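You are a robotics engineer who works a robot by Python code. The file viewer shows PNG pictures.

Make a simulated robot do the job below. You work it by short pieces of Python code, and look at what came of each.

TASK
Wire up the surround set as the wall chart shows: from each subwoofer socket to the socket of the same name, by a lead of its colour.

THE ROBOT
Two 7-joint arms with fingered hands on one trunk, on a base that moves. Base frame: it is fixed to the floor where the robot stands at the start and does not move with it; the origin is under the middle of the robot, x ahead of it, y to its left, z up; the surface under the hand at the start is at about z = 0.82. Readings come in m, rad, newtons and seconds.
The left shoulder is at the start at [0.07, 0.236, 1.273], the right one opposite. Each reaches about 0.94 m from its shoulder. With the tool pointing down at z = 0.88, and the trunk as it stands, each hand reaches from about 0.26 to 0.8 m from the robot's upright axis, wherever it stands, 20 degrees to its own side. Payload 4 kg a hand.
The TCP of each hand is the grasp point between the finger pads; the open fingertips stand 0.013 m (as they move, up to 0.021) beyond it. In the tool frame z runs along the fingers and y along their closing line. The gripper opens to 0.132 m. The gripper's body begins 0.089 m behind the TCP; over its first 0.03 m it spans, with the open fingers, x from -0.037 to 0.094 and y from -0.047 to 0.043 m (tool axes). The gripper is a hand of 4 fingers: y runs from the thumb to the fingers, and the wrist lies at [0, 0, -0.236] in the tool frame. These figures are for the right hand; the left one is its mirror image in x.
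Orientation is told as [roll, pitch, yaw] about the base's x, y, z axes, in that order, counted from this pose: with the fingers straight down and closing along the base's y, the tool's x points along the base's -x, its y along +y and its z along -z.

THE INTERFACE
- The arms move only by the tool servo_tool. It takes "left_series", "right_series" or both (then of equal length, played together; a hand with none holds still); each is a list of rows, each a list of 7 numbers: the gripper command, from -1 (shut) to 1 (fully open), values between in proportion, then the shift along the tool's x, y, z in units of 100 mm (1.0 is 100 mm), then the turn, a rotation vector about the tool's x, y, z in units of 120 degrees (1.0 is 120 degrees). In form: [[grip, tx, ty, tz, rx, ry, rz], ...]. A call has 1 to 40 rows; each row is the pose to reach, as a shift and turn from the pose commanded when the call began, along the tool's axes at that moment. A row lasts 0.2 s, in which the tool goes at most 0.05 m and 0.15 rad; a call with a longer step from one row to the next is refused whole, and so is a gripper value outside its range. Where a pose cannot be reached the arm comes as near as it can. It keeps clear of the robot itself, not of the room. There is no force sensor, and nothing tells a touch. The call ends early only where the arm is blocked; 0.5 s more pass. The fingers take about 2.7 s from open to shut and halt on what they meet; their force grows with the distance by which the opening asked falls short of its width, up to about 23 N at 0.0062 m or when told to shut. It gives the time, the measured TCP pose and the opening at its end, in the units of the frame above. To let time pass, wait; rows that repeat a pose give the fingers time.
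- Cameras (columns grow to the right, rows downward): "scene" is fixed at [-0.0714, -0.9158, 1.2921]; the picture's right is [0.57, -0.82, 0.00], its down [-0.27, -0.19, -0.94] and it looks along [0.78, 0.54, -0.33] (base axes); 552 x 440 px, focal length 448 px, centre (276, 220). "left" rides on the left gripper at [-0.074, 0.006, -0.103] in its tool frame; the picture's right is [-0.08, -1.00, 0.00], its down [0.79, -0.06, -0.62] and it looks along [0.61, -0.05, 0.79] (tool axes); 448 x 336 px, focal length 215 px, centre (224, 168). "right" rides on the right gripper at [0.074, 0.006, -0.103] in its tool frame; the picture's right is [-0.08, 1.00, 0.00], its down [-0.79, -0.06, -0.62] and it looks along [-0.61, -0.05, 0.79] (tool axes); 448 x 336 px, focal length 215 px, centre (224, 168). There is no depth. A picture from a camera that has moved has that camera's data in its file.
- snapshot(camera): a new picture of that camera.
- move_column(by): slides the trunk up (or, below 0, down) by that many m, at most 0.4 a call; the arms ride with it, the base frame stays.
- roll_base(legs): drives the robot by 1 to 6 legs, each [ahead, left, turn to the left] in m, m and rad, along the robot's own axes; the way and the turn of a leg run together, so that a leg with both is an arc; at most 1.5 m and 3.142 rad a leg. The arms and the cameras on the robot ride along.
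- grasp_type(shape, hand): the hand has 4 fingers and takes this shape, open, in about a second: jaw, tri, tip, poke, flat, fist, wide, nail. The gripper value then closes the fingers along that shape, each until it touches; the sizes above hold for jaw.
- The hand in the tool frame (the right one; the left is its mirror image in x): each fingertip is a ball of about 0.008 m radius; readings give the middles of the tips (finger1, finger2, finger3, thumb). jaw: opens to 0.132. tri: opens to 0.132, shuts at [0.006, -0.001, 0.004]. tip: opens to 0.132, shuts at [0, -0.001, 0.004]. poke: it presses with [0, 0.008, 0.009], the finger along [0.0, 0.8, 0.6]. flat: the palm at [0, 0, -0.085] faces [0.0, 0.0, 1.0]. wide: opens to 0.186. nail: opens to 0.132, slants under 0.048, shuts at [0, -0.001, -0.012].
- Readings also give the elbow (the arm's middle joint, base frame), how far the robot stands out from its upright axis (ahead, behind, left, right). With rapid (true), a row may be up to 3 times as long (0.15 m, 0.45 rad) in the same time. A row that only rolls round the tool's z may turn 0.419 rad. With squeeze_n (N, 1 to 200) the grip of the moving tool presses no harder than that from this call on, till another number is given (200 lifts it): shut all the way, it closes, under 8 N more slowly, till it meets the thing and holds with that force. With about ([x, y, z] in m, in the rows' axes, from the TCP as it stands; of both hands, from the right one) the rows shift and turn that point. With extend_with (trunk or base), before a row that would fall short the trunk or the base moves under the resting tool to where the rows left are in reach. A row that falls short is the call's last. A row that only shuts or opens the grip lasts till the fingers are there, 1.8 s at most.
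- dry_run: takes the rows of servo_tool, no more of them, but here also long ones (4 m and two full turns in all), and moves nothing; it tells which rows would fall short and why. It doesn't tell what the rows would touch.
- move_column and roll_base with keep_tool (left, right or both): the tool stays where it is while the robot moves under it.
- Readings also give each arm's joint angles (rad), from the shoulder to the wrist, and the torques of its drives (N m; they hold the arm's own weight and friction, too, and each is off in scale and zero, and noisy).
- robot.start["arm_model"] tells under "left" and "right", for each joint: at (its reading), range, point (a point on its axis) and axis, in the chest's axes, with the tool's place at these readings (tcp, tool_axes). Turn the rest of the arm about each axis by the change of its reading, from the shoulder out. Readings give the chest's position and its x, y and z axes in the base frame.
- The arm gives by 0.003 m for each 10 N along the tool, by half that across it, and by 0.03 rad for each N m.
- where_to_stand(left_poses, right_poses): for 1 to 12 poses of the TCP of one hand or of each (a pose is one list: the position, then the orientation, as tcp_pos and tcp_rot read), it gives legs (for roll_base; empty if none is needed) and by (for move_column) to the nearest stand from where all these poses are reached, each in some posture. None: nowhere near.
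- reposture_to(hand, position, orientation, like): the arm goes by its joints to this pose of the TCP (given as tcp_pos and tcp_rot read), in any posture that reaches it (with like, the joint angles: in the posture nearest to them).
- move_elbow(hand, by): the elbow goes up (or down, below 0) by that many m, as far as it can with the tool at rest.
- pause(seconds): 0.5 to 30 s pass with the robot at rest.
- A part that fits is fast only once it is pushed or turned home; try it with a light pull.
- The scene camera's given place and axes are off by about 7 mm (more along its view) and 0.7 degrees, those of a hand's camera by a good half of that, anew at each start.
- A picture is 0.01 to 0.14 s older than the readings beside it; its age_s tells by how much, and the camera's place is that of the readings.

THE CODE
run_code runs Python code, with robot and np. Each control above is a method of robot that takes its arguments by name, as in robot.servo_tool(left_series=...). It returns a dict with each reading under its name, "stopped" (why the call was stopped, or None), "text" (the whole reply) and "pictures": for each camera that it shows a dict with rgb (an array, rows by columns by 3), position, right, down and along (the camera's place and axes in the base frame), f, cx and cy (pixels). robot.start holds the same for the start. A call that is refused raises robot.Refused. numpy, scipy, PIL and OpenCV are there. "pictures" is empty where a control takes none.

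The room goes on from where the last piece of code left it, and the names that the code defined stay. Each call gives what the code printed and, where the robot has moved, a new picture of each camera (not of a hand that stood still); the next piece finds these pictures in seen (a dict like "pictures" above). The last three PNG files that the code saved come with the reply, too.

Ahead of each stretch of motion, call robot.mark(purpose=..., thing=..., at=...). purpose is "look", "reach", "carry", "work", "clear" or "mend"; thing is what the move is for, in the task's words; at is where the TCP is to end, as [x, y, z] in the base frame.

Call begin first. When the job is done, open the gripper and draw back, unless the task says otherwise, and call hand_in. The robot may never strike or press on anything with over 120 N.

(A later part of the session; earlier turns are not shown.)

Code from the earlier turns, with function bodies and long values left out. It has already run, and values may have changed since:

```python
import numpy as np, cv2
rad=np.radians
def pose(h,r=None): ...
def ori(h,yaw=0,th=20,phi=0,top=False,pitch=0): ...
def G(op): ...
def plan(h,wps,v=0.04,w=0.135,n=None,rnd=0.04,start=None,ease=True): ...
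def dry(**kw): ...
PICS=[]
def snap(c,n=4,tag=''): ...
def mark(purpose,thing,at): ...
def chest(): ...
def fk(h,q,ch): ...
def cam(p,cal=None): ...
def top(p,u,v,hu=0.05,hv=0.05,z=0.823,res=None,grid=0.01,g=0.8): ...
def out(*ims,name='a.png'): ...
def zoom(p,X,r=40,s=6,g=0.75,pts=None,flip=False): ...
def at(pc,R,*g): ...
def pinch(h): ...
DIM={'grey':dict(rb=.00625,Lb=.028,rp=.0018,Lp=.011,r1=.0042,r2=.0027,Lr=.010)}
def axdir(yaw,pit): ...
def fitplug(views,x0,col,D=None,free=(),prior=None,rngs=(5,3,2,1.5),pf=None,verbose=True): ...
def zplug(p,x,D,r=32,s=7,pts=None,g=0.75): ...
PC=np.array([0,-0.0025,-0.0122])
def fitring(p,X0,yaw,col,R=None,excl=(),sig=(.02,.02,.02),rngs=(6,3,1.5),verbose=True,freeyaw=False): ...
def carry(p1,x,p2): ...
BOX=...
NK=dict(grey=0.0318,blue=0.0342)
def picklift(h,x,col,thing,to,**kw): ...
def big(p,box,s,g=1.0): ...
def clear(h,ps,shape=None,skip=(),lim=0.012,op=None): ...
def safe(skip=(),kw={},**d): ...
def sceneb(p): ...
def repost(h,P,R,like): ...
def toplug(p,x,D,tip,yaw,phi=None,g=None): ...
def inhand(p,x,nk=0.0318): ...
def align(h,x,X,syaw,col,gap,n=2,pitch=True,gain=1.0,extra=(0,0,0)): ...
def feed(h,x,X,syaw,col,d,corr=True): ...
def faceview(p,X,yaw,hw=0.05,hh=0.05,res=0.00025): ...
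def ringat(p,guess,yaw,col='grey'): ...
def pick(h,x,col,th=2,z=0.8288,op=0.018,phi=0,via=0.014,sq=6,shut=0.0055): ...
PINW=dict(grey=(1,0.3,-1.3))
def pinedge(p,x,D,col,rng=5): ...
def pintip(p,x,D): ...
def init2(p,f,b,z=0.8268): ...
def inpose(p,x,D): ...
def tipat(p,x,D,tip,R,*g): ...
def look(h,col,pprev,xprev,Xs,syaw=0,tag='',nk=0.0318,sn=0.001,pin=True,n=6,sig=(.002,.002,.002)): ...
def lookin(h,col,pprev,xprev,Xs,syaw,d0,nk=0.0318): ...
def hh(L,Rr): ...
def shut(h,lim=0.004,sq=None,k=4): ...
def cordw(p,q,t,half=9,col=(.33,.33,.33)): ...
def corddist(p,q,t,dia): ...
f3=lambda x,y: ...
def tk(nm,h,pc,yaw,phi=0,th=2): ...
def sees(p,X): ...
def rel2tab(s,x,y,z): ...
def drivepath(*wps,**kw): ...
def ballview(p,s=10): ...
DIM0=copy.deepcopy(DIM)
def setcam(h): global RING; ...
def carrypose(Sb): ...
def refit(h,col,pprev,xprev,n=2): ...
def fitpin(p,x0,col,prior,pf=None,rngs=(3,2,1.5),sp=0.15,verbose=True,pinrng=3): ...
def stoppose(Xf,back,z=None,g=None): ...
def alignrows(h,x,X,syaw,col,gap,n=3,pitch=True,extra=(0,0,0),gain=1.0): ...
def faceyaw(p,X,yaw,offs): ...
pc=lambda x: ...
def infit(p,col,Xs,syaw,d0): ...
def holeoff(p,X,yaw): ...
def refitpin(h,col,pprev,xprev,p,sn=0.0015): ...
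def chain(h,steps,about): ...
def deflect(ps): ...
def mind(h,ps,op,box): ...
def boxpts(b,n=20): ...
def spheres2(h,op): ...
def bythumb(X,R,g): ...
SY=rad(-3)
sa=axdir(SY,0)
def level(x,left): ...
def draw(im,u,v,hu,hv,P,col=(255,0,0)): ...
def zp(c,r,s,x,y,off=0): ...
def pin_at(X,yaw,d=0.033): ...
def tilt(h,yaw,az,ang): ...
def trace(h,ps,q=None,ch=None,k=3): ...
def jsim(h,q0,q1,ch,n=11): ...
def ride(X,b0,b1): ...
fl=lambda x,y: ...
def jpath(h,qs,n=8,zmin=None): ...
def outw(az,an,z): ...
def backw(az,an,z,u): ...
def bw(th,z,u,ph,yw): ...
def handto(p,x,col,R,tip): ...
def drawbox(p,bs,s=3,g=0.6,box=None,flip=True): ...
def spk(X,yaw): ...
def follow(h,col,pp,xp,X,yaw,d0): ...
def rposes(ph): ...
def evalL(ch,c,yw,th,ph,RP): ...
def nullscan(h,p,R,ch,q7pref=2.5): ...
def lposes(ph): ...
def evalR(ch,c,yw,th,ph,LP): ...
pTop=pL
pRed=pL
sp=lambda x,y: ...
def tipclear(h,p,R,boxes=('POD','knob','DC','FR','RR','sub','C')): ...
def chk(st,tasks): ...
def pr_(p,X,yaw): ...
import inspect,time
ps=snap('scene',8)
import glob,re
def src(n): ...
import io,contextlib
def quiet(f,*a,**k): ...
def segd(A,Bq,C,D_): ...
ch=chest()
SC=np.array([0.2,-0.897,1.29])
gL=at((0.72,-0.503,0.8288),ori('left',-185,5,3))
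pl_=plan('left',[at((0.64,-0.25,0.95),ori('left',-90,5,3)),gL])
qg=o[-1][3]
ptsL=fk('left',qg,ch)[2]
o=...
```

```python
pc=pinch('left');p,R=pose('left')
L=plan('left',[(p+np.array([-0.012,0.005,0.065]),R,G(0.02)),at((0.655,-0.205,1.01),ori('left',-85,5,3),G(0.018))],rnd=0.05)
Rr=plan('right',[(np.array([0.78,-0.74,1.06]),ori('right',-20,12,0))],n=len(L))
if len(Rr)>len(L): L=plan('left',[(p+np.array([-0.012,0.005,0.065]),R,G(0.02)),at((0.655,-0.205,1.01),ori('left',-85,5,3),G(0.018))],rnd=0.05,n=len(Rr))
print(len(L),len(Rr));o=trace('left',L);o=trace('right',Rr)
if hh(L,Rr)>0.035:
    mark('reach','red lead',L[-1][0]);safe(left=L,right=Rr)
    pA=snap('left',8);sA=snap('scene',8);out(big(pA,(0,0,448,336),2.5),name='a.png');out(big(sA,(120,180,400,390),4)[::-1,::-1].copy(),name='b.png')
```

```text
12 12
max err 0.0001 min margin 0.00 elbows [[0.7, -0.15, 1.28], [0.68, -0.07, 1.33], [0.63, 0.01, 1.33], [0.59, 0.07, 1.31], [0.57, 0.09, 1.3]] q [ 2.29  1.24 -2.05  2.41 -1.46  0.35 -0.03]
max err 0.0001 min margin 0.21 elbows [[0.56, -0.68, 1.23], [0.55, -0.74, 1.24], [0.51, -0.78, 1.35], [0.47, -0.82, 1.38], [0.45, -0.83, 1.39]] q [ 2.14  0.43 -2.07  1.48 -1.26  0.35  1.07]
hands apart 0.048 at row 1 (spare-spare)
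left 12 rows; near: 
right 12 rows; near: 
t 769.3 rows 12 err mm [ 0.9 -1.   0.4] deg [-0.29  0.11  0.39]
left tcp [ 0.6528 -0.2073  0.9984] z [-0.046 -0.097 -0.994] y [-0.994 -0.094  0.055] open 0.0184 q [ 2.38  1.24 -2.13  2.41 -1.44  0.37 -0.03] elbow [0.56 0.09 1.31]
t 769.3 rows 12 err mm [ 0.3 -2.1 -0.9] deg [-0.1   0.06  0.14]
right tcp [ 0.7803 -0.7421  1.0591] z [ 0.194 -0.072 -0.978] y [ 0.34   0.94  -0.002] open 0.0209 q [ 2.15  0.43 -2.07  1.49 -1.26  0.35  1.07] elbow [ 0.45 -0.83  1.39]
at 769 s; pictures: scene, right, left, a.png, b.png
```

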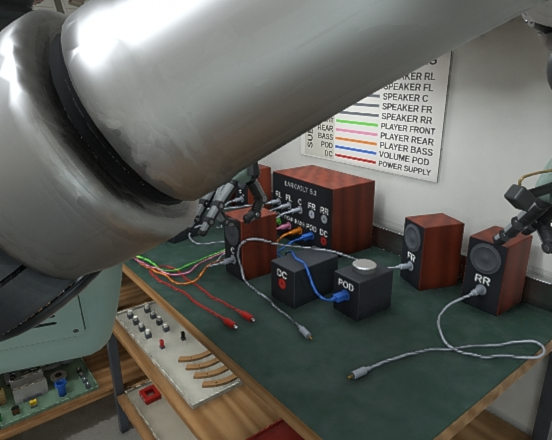

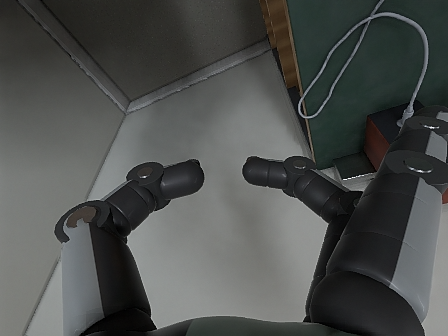

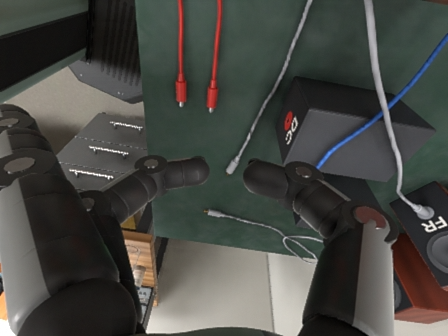

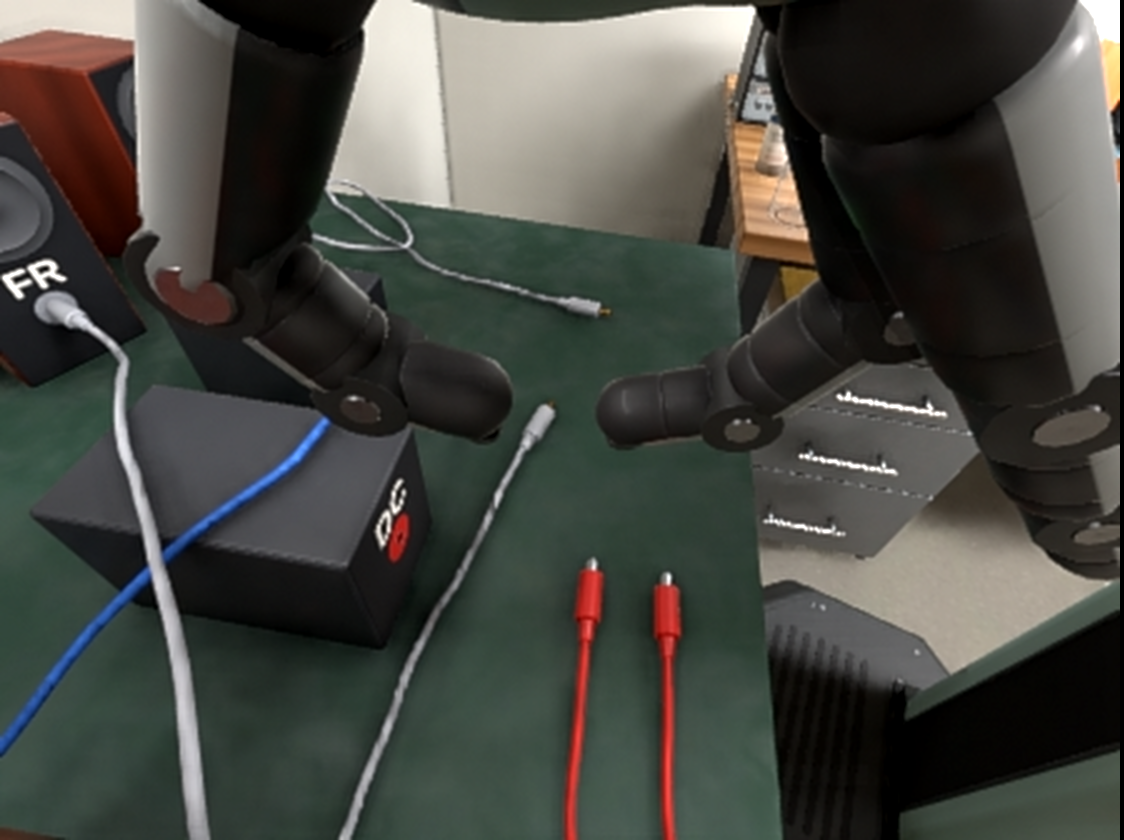

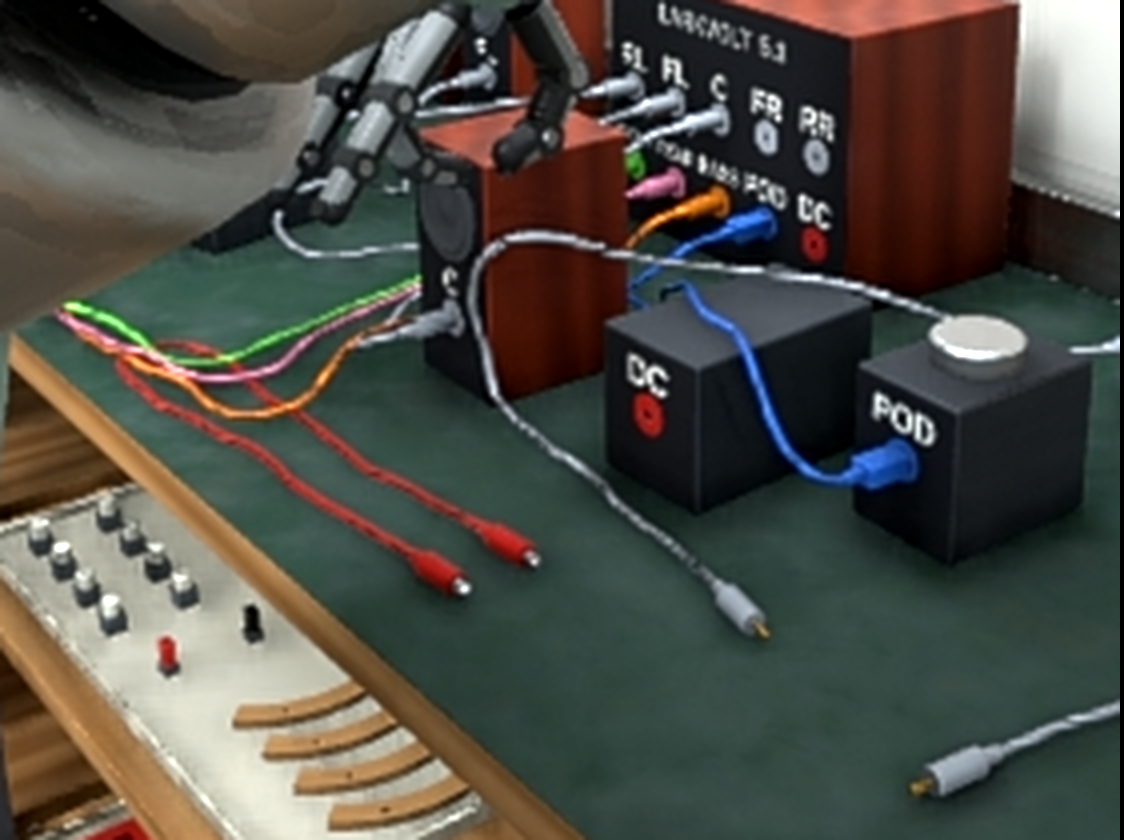

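```python
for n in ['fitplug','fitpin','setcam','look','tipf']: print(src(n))
print(DIM['orange'],DIM['blue'])
out(zoom(pRed,np.array([0.635,-0.255,0.826]),r=55,s=7),zoom(pRed,np.array([0.594,-0.255,0.826]),r=55,s=7))
```

```text
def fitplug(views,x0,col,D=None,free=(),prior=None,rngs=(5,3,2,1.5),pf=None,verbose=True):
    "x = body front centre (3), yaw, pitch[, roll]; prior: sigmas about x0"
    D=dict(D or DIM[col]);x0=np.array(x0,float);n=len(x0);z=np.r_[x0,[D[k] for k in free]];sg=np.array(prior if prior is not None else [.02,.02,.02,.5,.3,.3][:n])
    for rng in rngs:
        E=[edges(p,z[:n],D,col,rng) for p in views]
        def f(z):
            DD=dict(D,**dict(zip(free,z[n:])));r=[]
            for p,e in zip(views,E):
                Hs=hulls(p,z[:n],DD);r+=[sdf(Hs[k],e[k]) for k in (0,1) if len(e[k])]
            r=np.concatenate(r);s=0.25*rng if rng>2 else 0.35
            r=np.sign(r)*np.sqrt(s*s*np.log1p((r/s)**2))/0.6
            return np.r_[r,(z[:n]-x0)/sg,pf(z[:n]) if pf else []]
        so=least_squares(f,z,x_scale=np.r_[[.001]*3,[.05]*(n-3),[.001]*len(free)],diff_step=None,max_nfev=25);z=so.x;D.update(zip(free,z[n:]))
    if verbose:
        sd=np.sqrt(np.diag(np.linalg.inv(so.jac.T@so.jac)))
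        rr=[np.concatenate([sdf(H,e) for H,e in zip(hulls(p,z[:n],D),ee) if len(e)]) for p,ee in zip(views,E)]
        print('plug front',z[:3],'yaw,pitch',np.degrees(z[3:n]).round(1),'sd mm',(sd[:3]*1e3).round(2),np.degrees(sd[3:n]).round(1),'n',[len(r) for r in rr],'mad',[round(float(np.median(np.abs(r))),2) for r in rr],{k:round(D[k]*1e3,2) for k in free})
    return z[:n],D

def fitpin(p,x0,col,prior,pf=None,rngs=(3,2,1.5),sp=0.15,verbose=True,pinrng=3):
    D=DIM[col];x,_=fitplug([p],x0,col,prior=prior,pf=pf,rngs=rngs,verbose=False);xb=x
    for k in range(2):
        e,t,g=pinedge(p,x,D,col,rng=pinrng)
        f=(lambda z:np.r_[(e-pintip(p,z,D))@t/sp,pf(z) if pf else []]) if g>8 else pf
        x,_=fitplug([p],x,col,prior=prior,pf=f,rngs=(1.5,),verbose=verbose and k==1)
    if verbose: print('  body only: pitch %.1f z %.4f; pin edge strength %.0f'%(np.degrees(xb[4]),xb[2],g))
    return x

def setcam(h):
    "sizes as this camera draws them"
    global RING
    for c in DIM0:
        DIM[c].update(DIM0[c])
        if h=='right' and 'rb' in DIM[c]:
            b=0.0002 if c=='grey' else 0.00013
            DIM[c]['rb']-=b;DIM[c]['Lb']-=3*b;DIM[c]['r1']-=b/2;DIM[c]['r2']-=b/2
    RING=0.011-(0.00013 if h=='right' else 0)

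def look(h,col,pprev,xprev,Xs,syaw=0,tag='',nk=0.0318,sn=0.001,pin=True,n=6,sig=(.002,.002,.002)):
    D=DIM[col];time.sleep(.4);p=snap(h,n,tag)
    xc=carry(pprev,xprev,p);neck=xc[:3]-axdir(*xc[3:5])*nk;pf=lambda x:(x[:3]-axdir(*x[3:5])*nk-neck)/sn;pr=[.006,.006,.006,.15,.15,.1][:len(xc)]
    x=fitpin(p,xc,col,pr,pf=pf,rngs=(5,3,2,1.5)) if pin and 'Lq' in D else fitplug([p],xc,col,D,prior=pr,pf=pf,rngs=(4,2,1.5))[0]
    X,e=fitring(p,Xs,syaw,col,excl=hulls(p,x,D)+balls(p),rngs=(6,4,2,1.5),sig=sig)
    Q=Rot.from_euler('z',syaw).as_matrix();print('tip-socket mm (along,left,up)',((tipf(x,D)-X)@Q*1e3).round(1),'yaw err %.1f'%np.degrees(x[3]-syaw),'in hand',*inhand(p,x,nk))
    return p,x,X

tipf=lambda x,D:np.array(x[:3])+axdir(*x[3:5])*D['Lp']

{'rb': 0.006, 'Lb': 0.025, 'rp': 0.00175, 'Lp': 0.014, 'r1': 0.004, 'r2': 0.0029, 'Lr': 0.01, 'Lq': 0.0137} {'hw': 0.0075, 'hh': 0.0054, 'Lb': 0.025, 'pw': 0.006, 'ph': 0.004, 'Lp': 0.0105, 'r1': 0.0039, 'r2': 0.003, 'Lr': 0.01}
at 769 s; pictures: a.png
```

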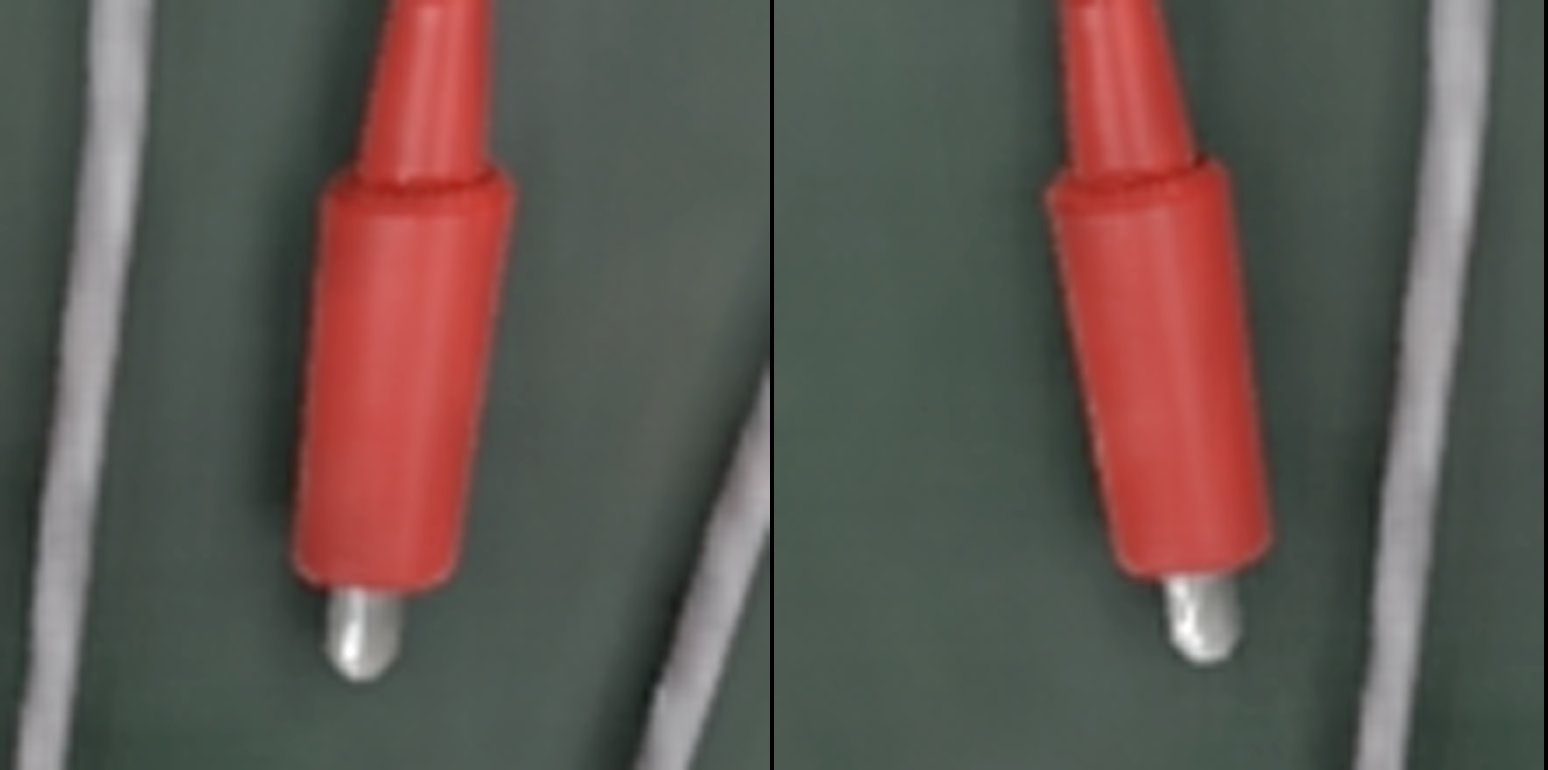

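```python
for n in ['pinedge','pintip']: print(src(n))
setcam('left')
DIM0['red']=dict(rb=0.006,Lb=0.025,rp=0.00275,Lp=0.0095,r1=0.004,r2=0.003,Lr=0.01,Lq=0.0095);DIM['red']=dict(DIM0['red']);NK['red']=0.0318;PINW['red']=(0.0,0.6,0.6)
zc=lambda x:np.array([(x[2]-0.8263)/0.0002,x[4]/0.01])
xf,D1=fitplug([pRed],np.r_[0.635,-0.268,0.8263,rad(-90),0],'red',free=('rb','Lb','r1'),pf=zc,rngs=(9,5,3,2,1.5))
xn,D2=fitplug([pRed],np.r_[0.594,-0.268,0.8263,rad(-88),0],'red',free=('rb','Lb','r1'),pf=zc,rngs=(9,5,3,2,1.5))
out(zplug(pRed,xf,D1,45,8),zplug(pRed,xn,D2,45,8))
```

```text
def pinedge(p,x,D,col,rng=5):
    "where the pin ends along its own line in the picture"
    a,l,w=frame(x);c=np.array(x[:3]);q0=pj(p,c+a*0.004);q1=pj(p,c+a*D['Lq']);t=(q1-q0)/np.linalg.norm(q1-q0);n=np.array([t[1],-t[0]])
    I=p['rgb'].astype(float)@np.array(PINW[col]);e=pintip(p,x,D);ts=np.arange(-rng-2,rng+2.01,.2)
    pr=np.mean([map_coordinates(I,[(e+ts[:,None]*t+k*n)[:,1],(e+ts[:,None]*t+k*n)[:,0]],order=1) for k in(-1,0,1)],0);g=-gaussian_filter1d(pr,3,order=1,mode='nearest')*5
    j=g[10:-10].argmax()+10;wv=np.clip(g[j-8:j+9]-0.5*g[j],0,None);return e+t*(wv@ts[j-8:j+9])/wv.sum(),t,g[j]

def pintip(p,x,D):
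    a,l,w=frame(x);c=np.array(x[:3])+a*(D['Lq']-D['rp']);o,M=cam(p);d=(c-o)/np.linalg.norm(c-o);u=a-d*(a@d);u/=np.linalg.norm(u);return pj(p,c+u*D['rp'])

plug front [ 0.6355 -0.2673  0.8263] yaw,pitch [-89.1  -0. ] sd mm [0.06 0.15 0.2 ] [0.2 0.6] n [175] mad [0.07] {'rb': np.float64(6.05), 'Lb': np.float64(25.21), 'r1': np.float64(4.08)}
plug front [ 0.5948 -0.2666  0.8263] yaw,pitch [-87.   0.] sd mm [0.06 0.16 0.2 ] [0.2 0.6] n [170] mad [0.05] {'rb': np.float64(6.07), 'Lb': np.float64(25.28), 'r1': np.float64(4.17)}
at 769 s; pictures: a.png
```

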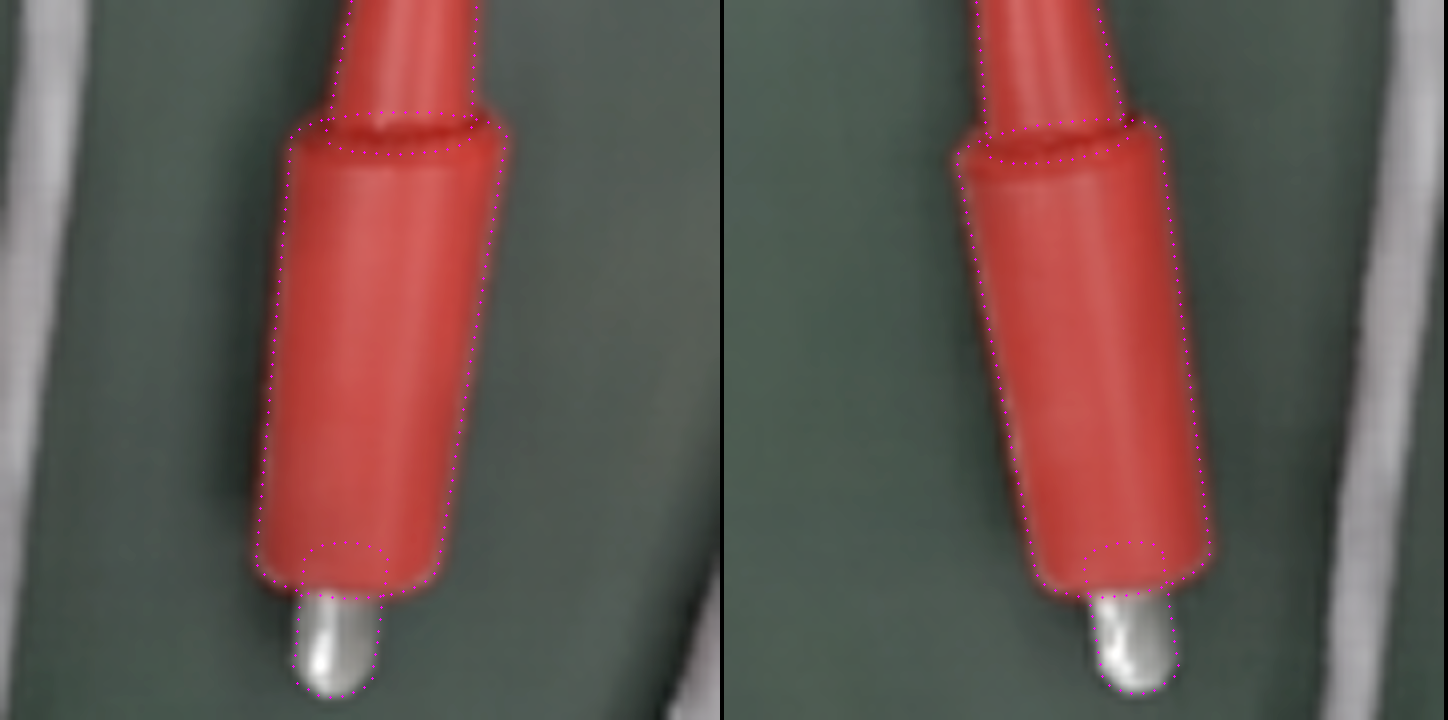

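```python
DIM0['red'].update(rb=0.00605,Lb=0.0252,r1=0.0041);setcam('left')
for x in (xf,xn):
    e,t,g=pinedge(pRed,x,DIM['red'],'red');Ls=np.arange(0.008,0.013,0.0001)
    print(Ls[np.argmin([abs((e-pintip(pRed,x,dict(DIM['red'],Lq=l)))@t) for l in Ls])].round(4),g)
xa,_=fitplug([pA],xf,'red',prior=[.006,.006,.0003,.1,.01],rngs=(4,2,1.5));print(((xa-xf)[:3]*1e3).round(1))
gp=xf[:3]-axdir(xf[3],0)*0.0318;gp[2]=0.8288+0.03
L=plan('left',[at(gp,ori('left',np.degrees(xf[3]),5,3),G(0.018))]);o=trace('left',L);print(clear('left',L),dry(left=L)[:60])
# the whole job for this plug
Xd=np.array([0.9655,-0.126,0.8655])
for phi in (-6,-10,-13,-16):
  for th in (-2,3):
    g=at(Xd-sa*0.0313+[0,0,0.0],ori('left',-3,th,phi));g2=at(Xd-sa*0.055,ori('left',-3,th-6,phi));print(phi,th,end=' ');clear('left',[g2+(-1,),g+(-1,)],lim=0.03)
```

```text
0.0097 59.6187345634317
0.0096 63.23843335063884
plug front [ 0.6357 -0.2668  0.8263] yaw,pitch [-87.4  -0.1] sd mm [0.23 0.7  0.3 ] [0.7 0.6] n [50] mad [0.07] {}
[ 0.2  0.5 -0. ]
max err 0.0001 min margin 0.01 elbows [[0.57, 0.09, 1.29], [0.6, 0.07, 1.24], [0.61, 0.06, 1.22]] q [ 1.61  1.17 -1.87  2.35 -1.29 -0.11 -0.09]
left 6 rows; near: 
True every row is in reach
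left fingertips at the last pose, as n
-6 -2 left 2 rows; near: sub-palm -8mm@1, sub-wrist -8mm@1, sub-spare 8mm@1, DC-spare 14mm@0, C-cam 16mm@0, sub-thumb 19mm@1, bench-spare 22mm@0, sub-finger 22mm@1, sub-tip 24mm@1
-6 3 left 2 rows; near: sub-palm 1mm@1, sub-wrist 5mm@1, C-cam 10mm@0, sub-spare 12mm@1, DC-spare 14mm@0, sub-thumb 22mm@1, sub-finger 23mm@1, bench-spare 24mm@0, sub-tip 24mm@1
-10 -2 left 2 rows; near: sub-palm -8mm@1, sub-wrist -8mm@1, sub-spare 13mm@1, DC-spare 14mm@0, bench-spare 15mm@0, sub-thumb 19mm@1, C-cam 22mm@0, sub-finger 22mm@1, sub-tip 24mm@1
-10 3 left 2 rows; near: sub-palm 1mm@1, sub-wrist 5mm@1, DC-spare 14mm@0, C-cam 16mm@0, sub-spare 16mm@1, bench-spare 17mm@0, sub-thumb 22mm@1, sub-finger 23mm@1, sub-tip 24mm@1
-13 -2 left 2 rows; near: sub-palm -8mm@1, sub-wrist -7mm@1, bench-spare 10mm@0, DC-spare 14mm@0, sub-spare 16mm@1, sub-thumb 19mm@1, sub-finger 22mm@1, sub-tip 24mm@1, C-cam 26mm@0
-13 3 left 2 rows; near: sub-palm 1mm@1, sub-wrist 6mm@1, bench-spare 12mm@0, DC-spare 14mm@0, sub-spare 19mm@1, C-cam 20mm@0, sub-thumb 22mm@1, sub-finger 23mm@1, sub-tip 24mm@1
-16 -2 left 2 rows; near: sub-palm -8mm@1, sub-wrist -5mm@1, bench-spare 4mm@0, DC-spare 14mm@0, sub-thumb 19mm@1, sub-spare 19mm@1, sub-finger 22mm@1, sub-tip 24mm@1
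-16 3 left 2 rows; near: sub-palm 1mm@1, bench-spare 6mm@0, sub-wrist 7mm@1, DC-spare 14mm@0, sub-thumb 22mm@1, sub-spare 22mm@1, sub-finger 23mm@1, sub-tip 24mm@1, C-cam 25mm@0
at 769 s; pictures: scene
```

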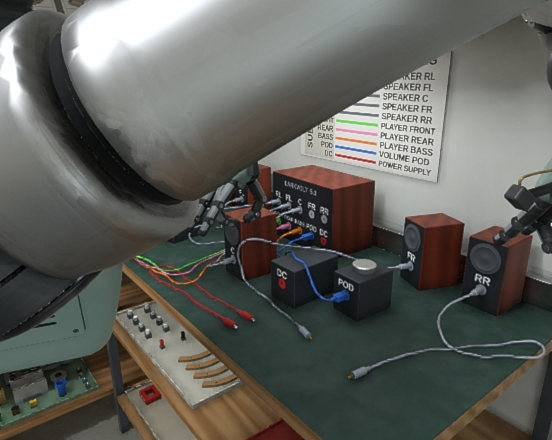

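```python
print(type(PICS),len(PICS));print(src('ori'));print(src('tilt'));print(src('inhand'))
items=list(PICS.values()) if isinstance(PICS,dict) else PICS
last=None
for p in items:
    if p.get('cam') not in('left','right') or 'pose' not in p: continue
    P,R=p['pose'];pc=P+R@PC
    low=(pc[0]>0.90 and pc[2]<0.885 and -0.15<pc[1]<0.12);pk=pc[2]<0.832 and p.get('tag')=='closed'
    if low or pk:
        z=R[:,2];xh=-R[:,0] if p['cam']=='right' else R[:,0]
        xh=R[:,0]*(1 if p['cam']=='left' else -1);yaw=np.arctan2(xh[1],xh[0]);a=axdir(yaw,0);l=np.array([-a[1],a[0],0])
        key=(p['cam'],round(np.degrees(np.arcsin(z@a))),round(pc[0],3))
        if key!=last: print(p['id'],p['cam'][0],p.get('tag',''),pc.round(3),'th %.0f lat %.0f'%(np.degrees(np.arcsin(z@a)),np.degrees(np.arcsin(z@l))))
        last=key
```

```text
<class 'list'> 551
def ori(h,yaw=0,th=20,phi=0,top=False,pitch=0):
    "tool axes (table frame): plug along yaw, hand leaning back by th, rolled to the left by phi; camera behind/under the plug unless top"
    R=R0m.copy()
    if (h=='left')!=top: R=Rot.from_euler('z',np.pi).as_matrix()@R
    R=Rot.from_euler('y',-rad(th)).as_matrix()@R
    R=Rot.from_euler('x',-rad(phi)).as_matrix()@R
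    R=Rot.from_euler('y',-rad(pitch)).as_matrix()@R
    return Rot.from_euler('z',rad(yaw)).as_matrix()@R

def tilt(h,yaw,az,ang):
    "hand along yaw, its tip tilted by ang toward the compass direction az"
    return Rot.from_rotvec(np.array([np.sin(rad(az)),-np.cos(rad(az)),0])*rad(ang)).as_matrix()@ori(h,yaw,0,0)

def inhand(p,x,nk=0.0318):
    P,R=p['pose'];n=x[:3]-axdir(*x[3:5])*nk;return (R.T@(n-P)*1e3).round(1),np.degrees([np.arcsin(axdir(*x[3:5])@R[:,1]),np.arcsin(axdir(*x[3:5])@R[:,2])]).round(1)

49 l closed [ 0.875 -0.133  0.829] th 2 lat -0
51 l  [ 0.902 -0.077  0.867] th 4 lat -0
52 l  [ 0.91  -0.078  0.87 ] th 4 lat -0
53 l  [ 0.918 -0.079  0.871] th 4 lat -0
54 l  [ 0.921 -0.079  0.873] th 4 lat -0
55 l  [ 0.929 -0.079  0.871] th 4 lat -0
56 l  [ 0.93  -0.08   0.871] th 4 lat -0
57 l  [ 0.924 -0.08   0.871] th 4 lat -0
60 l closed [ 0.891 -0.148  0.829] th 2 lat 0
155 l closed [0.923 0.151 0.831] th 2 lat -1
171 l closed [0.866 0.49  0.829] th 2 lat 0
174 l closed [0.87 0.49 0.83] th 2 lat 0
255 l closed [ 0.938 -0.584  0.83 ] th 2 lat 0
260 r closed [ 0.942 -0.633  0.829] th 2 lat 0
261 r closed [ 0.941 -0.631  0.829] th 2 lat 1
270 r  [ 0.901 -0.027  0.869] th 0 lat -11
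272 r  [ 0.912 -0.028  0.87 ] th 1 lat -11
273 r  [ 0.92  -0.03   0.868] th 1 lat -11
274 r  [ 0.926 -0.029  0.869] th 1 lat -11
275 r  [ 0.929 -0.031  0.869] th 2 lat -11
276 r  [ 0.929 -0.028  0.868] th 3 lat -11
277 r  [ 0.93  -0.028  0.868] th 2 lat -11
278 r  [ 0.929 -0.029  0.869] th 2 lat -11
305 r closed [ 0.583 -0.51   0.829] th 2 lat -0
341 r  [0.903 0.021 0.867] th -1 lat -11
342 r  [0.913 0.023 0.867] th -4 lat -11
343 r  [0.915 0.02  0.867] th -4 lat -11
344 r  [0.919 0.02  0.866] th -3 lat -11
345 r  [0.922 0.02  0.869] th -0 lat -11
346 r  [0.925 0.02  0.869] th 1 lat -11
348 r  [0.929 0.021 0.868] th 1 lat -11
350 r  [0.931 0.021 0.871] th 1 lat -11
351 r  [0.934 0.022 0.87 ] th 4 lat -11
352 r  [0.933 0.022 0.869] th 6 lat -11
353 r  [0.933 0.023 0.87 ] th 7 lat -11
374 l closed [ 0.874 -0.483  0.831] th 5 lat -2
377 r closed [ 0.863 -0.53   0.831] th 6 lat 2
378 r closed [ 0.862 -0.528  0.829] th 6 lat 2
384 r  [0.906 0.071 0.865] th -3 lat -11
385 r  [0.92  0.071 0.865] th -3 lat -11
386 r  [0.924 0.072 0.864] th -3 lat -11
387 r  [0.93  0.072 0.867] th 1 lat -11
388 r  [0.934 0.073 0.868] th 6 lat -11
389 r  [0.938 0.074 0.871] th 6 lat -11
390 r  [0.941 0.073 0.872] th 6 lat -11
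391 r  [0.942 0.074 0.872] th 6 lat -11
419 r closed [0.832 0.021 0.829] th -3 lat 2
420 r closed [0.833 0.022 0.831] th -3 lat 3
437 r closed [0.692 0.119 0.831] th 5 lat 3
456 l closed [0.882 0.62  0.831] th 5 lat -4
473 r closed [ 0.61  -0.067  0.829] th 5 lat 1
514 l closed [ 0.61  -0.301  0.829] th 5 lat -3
at 769 s; pictures: none, as the robot has not moved
```

```python
DIM0['red'].update(Lq=0.00965,Lp=0.0095);setcam('left')
L=plan('left',[at(gp,ori('left',np.degrees(xf[3]),7,3),G(0.018))])
mark('reach','red lead',L[-1][0]);safe(left=L)
time.sleep(.4);pH=snap('left',6,'hover')
xr,_=fitplug([pH],xf,'red',prior=[.004,.004,.0003,.1,.01],rngs=(5,3,2,1.5));print(((xr-xf)[:3]*1e3).round(1),pinch('left'))
out(zplug(pH,xr,DIM['red'],45,7))
```

```text
left 6 rows; near: 
t 771.0 rows 6 err mm [0.7 1.7 2.3] deg [ 0.17  0.19 -0.13]
left tcp [ 0.6325 -0.2353  0.8491] z [-0.054 -0.12  -0.991] y [-0.998 -0.013  0.056] open 0.0183 q [ 1.89  1.16 -2.19  2.37 -1.14 -0.08 -0.11] elbow [0.6  0.07 1.25]
plug front [ 0.6361 -0.2676  0.8262] yaw,pitch [-87.3  -0.2] sd mm [0.1  0.39 0.28] [0.3 0.6] n [87] mad [0.09] {}
[ 0.7 -0.3 -0.1] [ 0.6357 -0.2339  0.8611]
at 771 s; pictures: scene, left, a.png
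```

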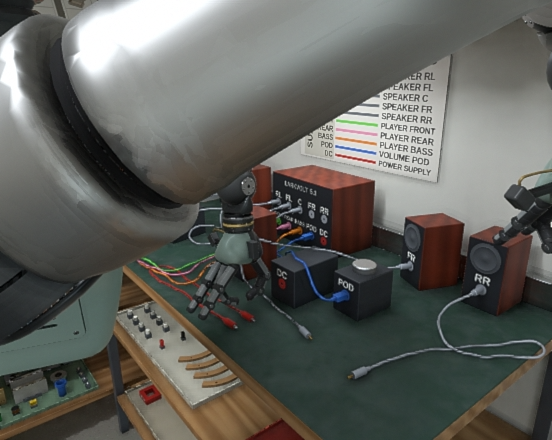

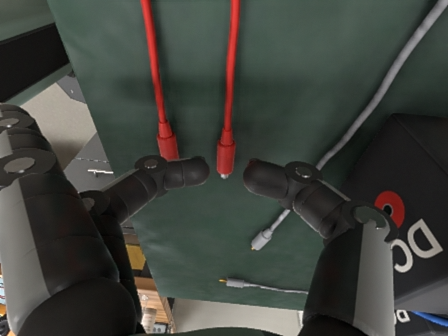

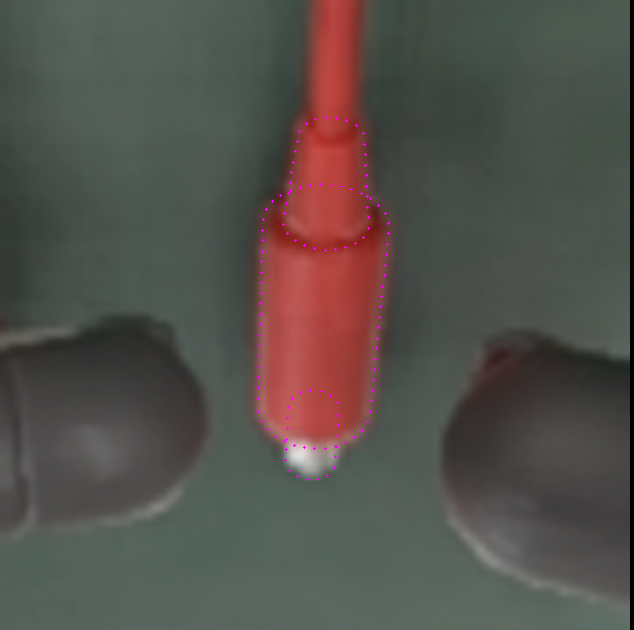

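```python
pL,xL=picklift('left',xr,'red','red lead',Xd-sa*0.05,th=7,phi=3,op=0.018)
print(inhand(pL,xL),np.degrees(xL[3:5]))
```

```text
left 5 rows; near: bench-tip -1mm@4, bench-spare 2mm@4, bench-thumb 6mm@4
closed 0.006 closed 0.0039 [[-0.0227, 0.0925, -0.0046], [-0.0002, 0.0077, -0.0123], [0.0234, 0.0874, -0.0006], [0.0, -0.011, -0.0135]] [ 0.6319 -0.2368  0.8288]
plug front [ 0.6323 -0.272   0.8264] yaw,pitch [-90.9  -0.3] sd mm [0.11 0.73 0.42] [0.5 0.6] n [57] mad [0.12] {}
plug front [ 0.6357 -0.2712  0.8486] yaw,pitch [-87.5  -0.3] sd mm [0.12 0.99 0.63] [0.6 2.5] n [56] mad [0.1] {}
open 0.0015 in-hand shift mm [1.2 0.4 0.8]
(array([  3.4,  -2.1, -10.2]), array([0. , 7.3])) [-87.5121  -0.3089]
at 775 s; pictures: scene, left, a.png
```

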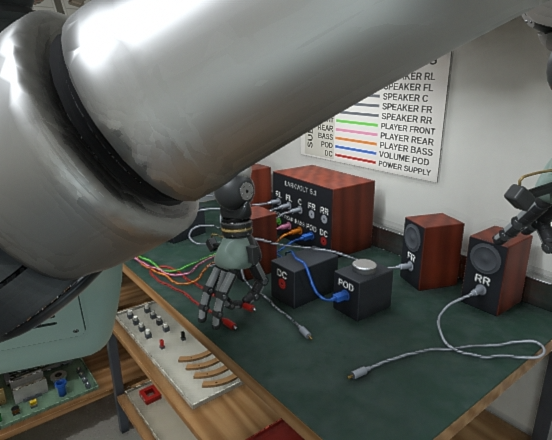

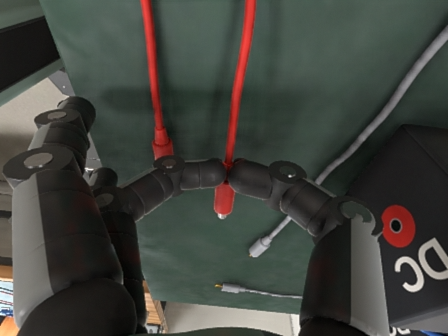

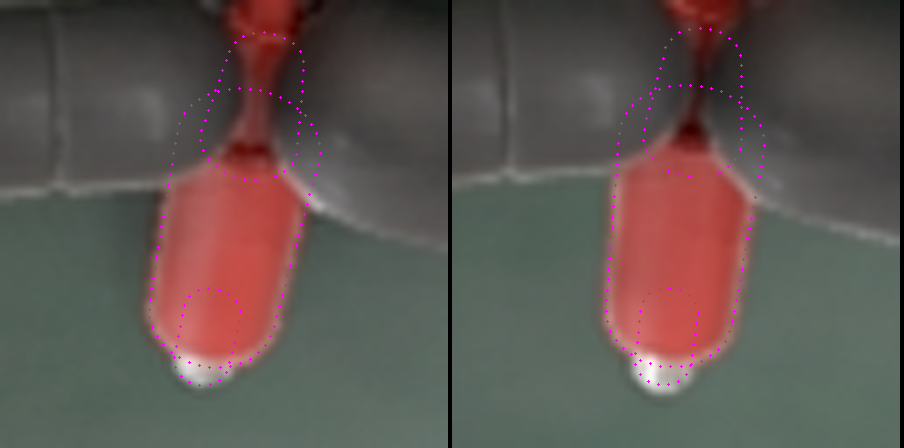

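```python
L=plan('left',[at((0.65,-0.31,0.925),ori('left',-68,7,2)),at((0.735,-0.245,0.975),ori('left',-28,7,0))],v=0.03,w=0.11,rnd=0.06)
o=trace('left',L);pr=pose('right');print(hh(L,[pr]))
mark('carry','red lead',Xd-sa*0.05)
safe(left=L,kw=dict(squeeze_n=11))
time.sleep(.4);p2=snap('left',4);sA=snap('scene',6);out(big(p2,(0,0,448,336),2),big(sA,(120,180,400,390),3.2)[::-1,::-1].copy())
```

```text
max err 0.0001 min margin 0.11 elbows [[0.61, 0.06, 1.22], [0.64, 0.02, 1.27], [0.63, 0.02, 1.29], [0.62, 0.04, 1.3], [0.62, 0.04, 1.31]] q [ 2.08  1.04 -2.01  2.21 -1.36  0.11  0.96]
hands apart 0.300 at row 11 (spare-spare)
0.3000617521449689
left 12 rows; near: 
t 778.3 rows 12 err mm [-1.  -1.2  1. ] deg [-0.18 -0.22 -0.19]
left tcp [ 0.7341 -0.2492  0.9639] z [ 0.111 -0.061 -0.992] y [-0.472 -0.881  0.001] open 0.0006 q [ 2.16  1.04 -2.08  2.24 -1.32  0.12  0.97] elbow [0.61 0.04 1.32]
at 779 s; pictures: scene, left, a.png
```

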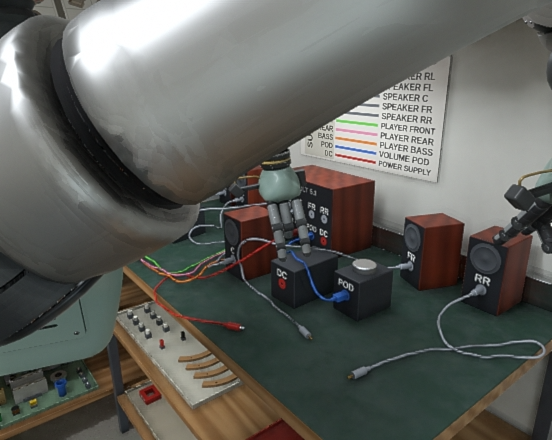

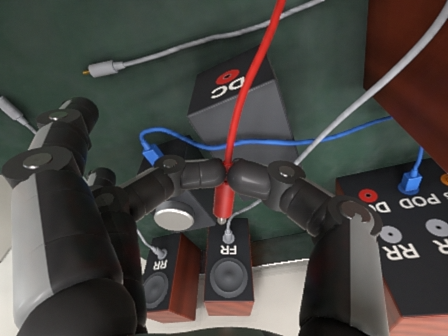

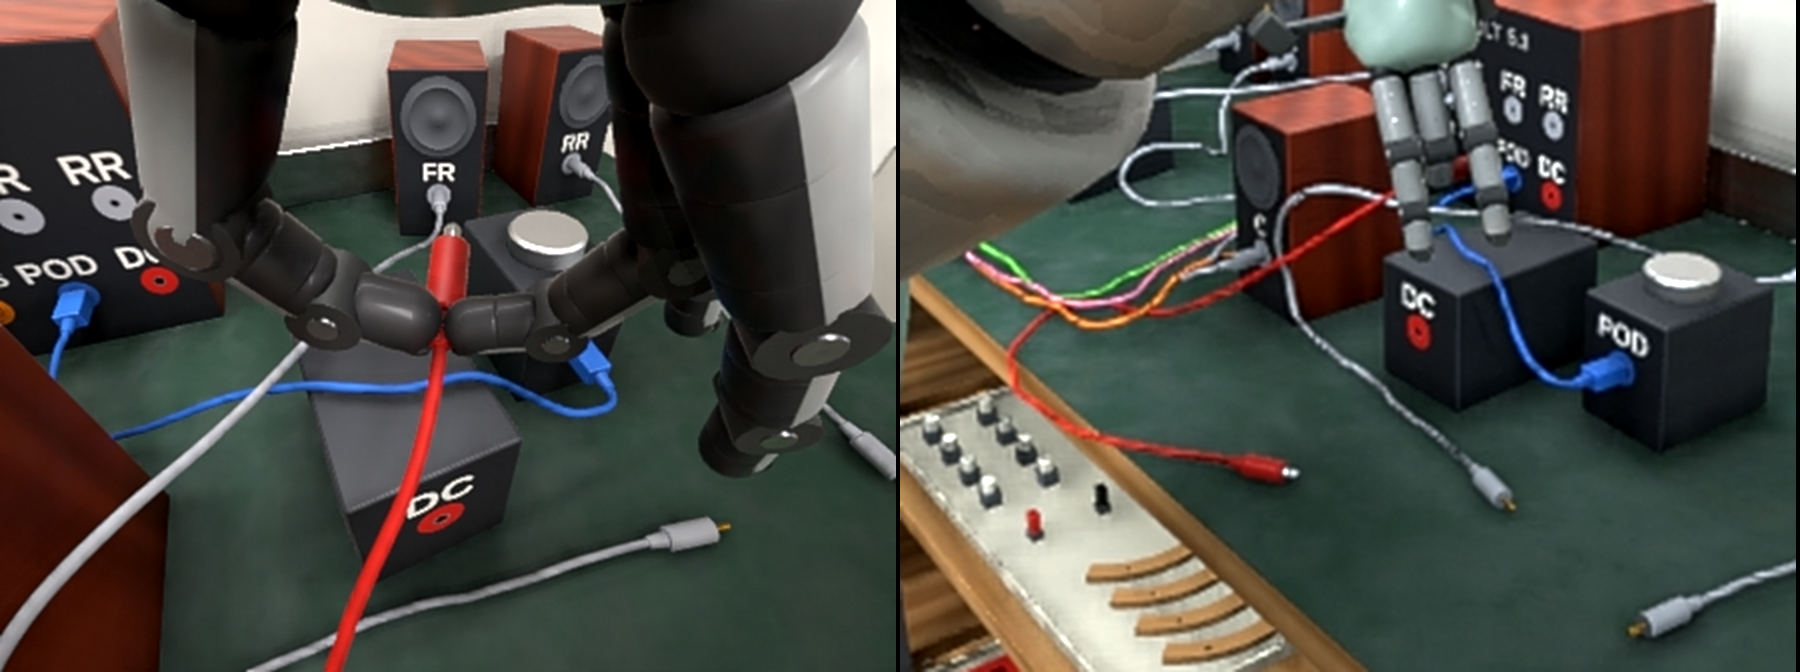

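```python
x2=carry(pL,xL,p2);nk_=x2[:3]-axdir(*x2[3:5])*0.0318
x2=fitpin(p2,x2,'red',[.006,.006,.006,.15,.15],pf=lambda x:(x[:3]-axdir(*x[3:5])*0.0318-nk_)/0.0015,rngs=(5,3,2,1.5));print(inhand(p2,x2))
Xd2,e=fitring(p2,Xd,SY,'red',sig=(.003,.003,.001),rngs=(4,3,2,1.5));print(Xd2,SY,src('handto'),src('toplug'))
out(zplug(p2,x2,DIM['red'],35,8),zoom(p2,Xd2,25,10))
```

```text
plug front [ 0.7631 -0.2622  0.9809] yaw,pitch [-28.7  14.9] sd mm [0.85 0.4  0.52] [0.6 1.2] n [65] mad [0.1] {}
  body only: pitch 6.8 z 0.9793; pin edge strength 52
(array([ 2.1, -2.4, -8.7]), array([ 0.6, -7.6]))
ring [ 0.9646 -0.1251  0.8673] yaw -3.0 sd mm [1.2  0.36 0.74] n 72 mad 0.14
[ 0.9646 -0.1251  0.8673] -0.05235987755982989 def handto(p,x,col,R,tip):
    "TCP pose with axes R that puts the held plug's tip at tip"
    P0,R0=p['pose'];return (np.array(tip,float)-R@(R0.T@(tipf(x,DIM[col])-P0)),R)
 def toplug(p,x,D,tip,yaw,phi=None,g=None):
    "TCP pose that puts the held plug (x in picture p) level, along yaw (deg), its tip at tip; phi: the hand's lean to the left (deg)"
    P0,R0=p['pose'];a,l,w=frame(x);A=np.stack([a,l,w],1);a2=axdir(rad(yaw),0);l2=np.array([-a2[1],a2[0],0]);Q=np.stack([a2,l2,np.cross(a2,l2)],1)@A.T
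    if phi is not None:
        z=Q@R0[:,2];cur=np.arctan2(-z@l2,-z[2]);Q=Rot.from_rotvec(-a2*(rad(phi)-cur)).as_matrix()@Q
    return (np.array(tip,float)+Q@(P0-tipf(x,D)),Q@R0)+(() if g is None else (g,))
at 779 s; pictures: a.png
```

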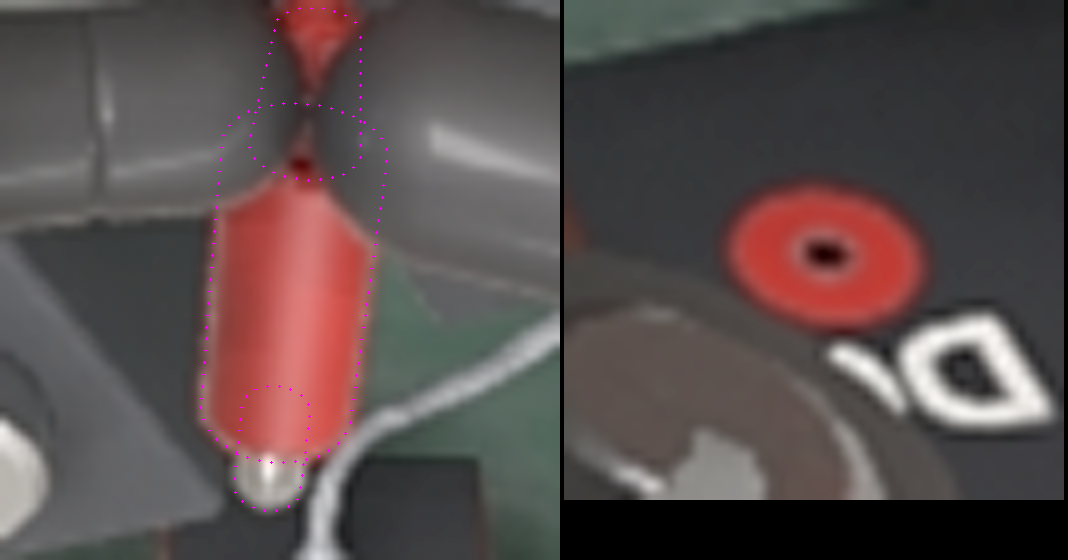

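```python
Rg=ori('left',-3,1,-10);g=handto(p2,x2,'red',Rg,Xd-sa*0.014+[0,0,0.004])
w1=(g[0]+np.array([-0.008,-0.01,0.115]),Rg)
L=plan('left',[w1,g],v=0.028,rnd=0.04);o=trace('left',L);print(g[0]+Rg@PC);print(clear('left',L,lim=0.02),dry(left=L)[:50])
```

```text
max err 0.0001 min margin 0.04 elbows [[0.62, 0.04, 1.31], [0.63, 0.02, 1.32], [0.65, -0.02, 1.33], [0.67, -0.03, 1.28], [0.67, -0.03, 1.24], [0.67, -0.03, 1.24]] q [ 1.73  0.83 -2.05  1.29 -1.35  0.05  0.71]
[ 0.9087 -0.1221  0.867 ]
left 13 rows; near: bench-spare 8mm@12, DC-spare 8mm@9, C-cam 11mm@12
True every row is in reach
left fingertips at the last
at 779 s; pictures: scene
```

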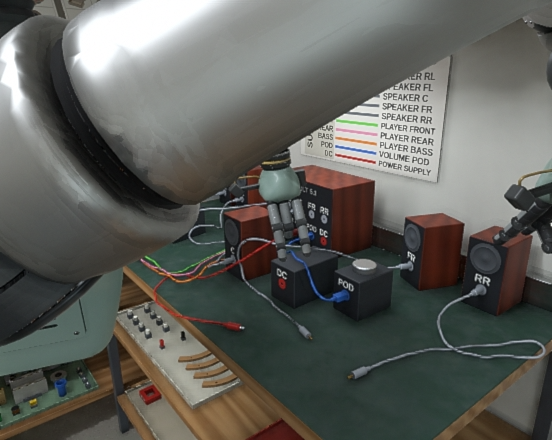

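```python
w1=(g[0]+np.array([-0.002,-0.008,0.115]),Rg)
L=plan('left',[w1,(g[0]+[0,0,0.04],Rg)],v=0.028,rnd=0.04)
safe(left=L)
time.sleep(.4);p3=snap('left',6);sA=snap('scene',6);out(big(p3,(0,0,448,336),2),big(sA,(220,150,400,330),4)[::-1,::-1].copy())
```

```text
left 12 rows; near: DC-spare 12mm@10
t 781.3 rows 12 err mm [-1.8 -0.  -0.8] deg [0.26 0.05 0.15]
left tcp [ 0.907  -0.1225  0.8937] z [ 0.025  0.177 -0.984] y [-0.049 -0.983 -0.178] open 0.0005 q [ 1.94  0.8  -2.29  1.38 -1.29  0.19  0.78] elbow [ 0.67 -0.03  1.3 ]
at 781 s; pictures: scene, left, a.png
```

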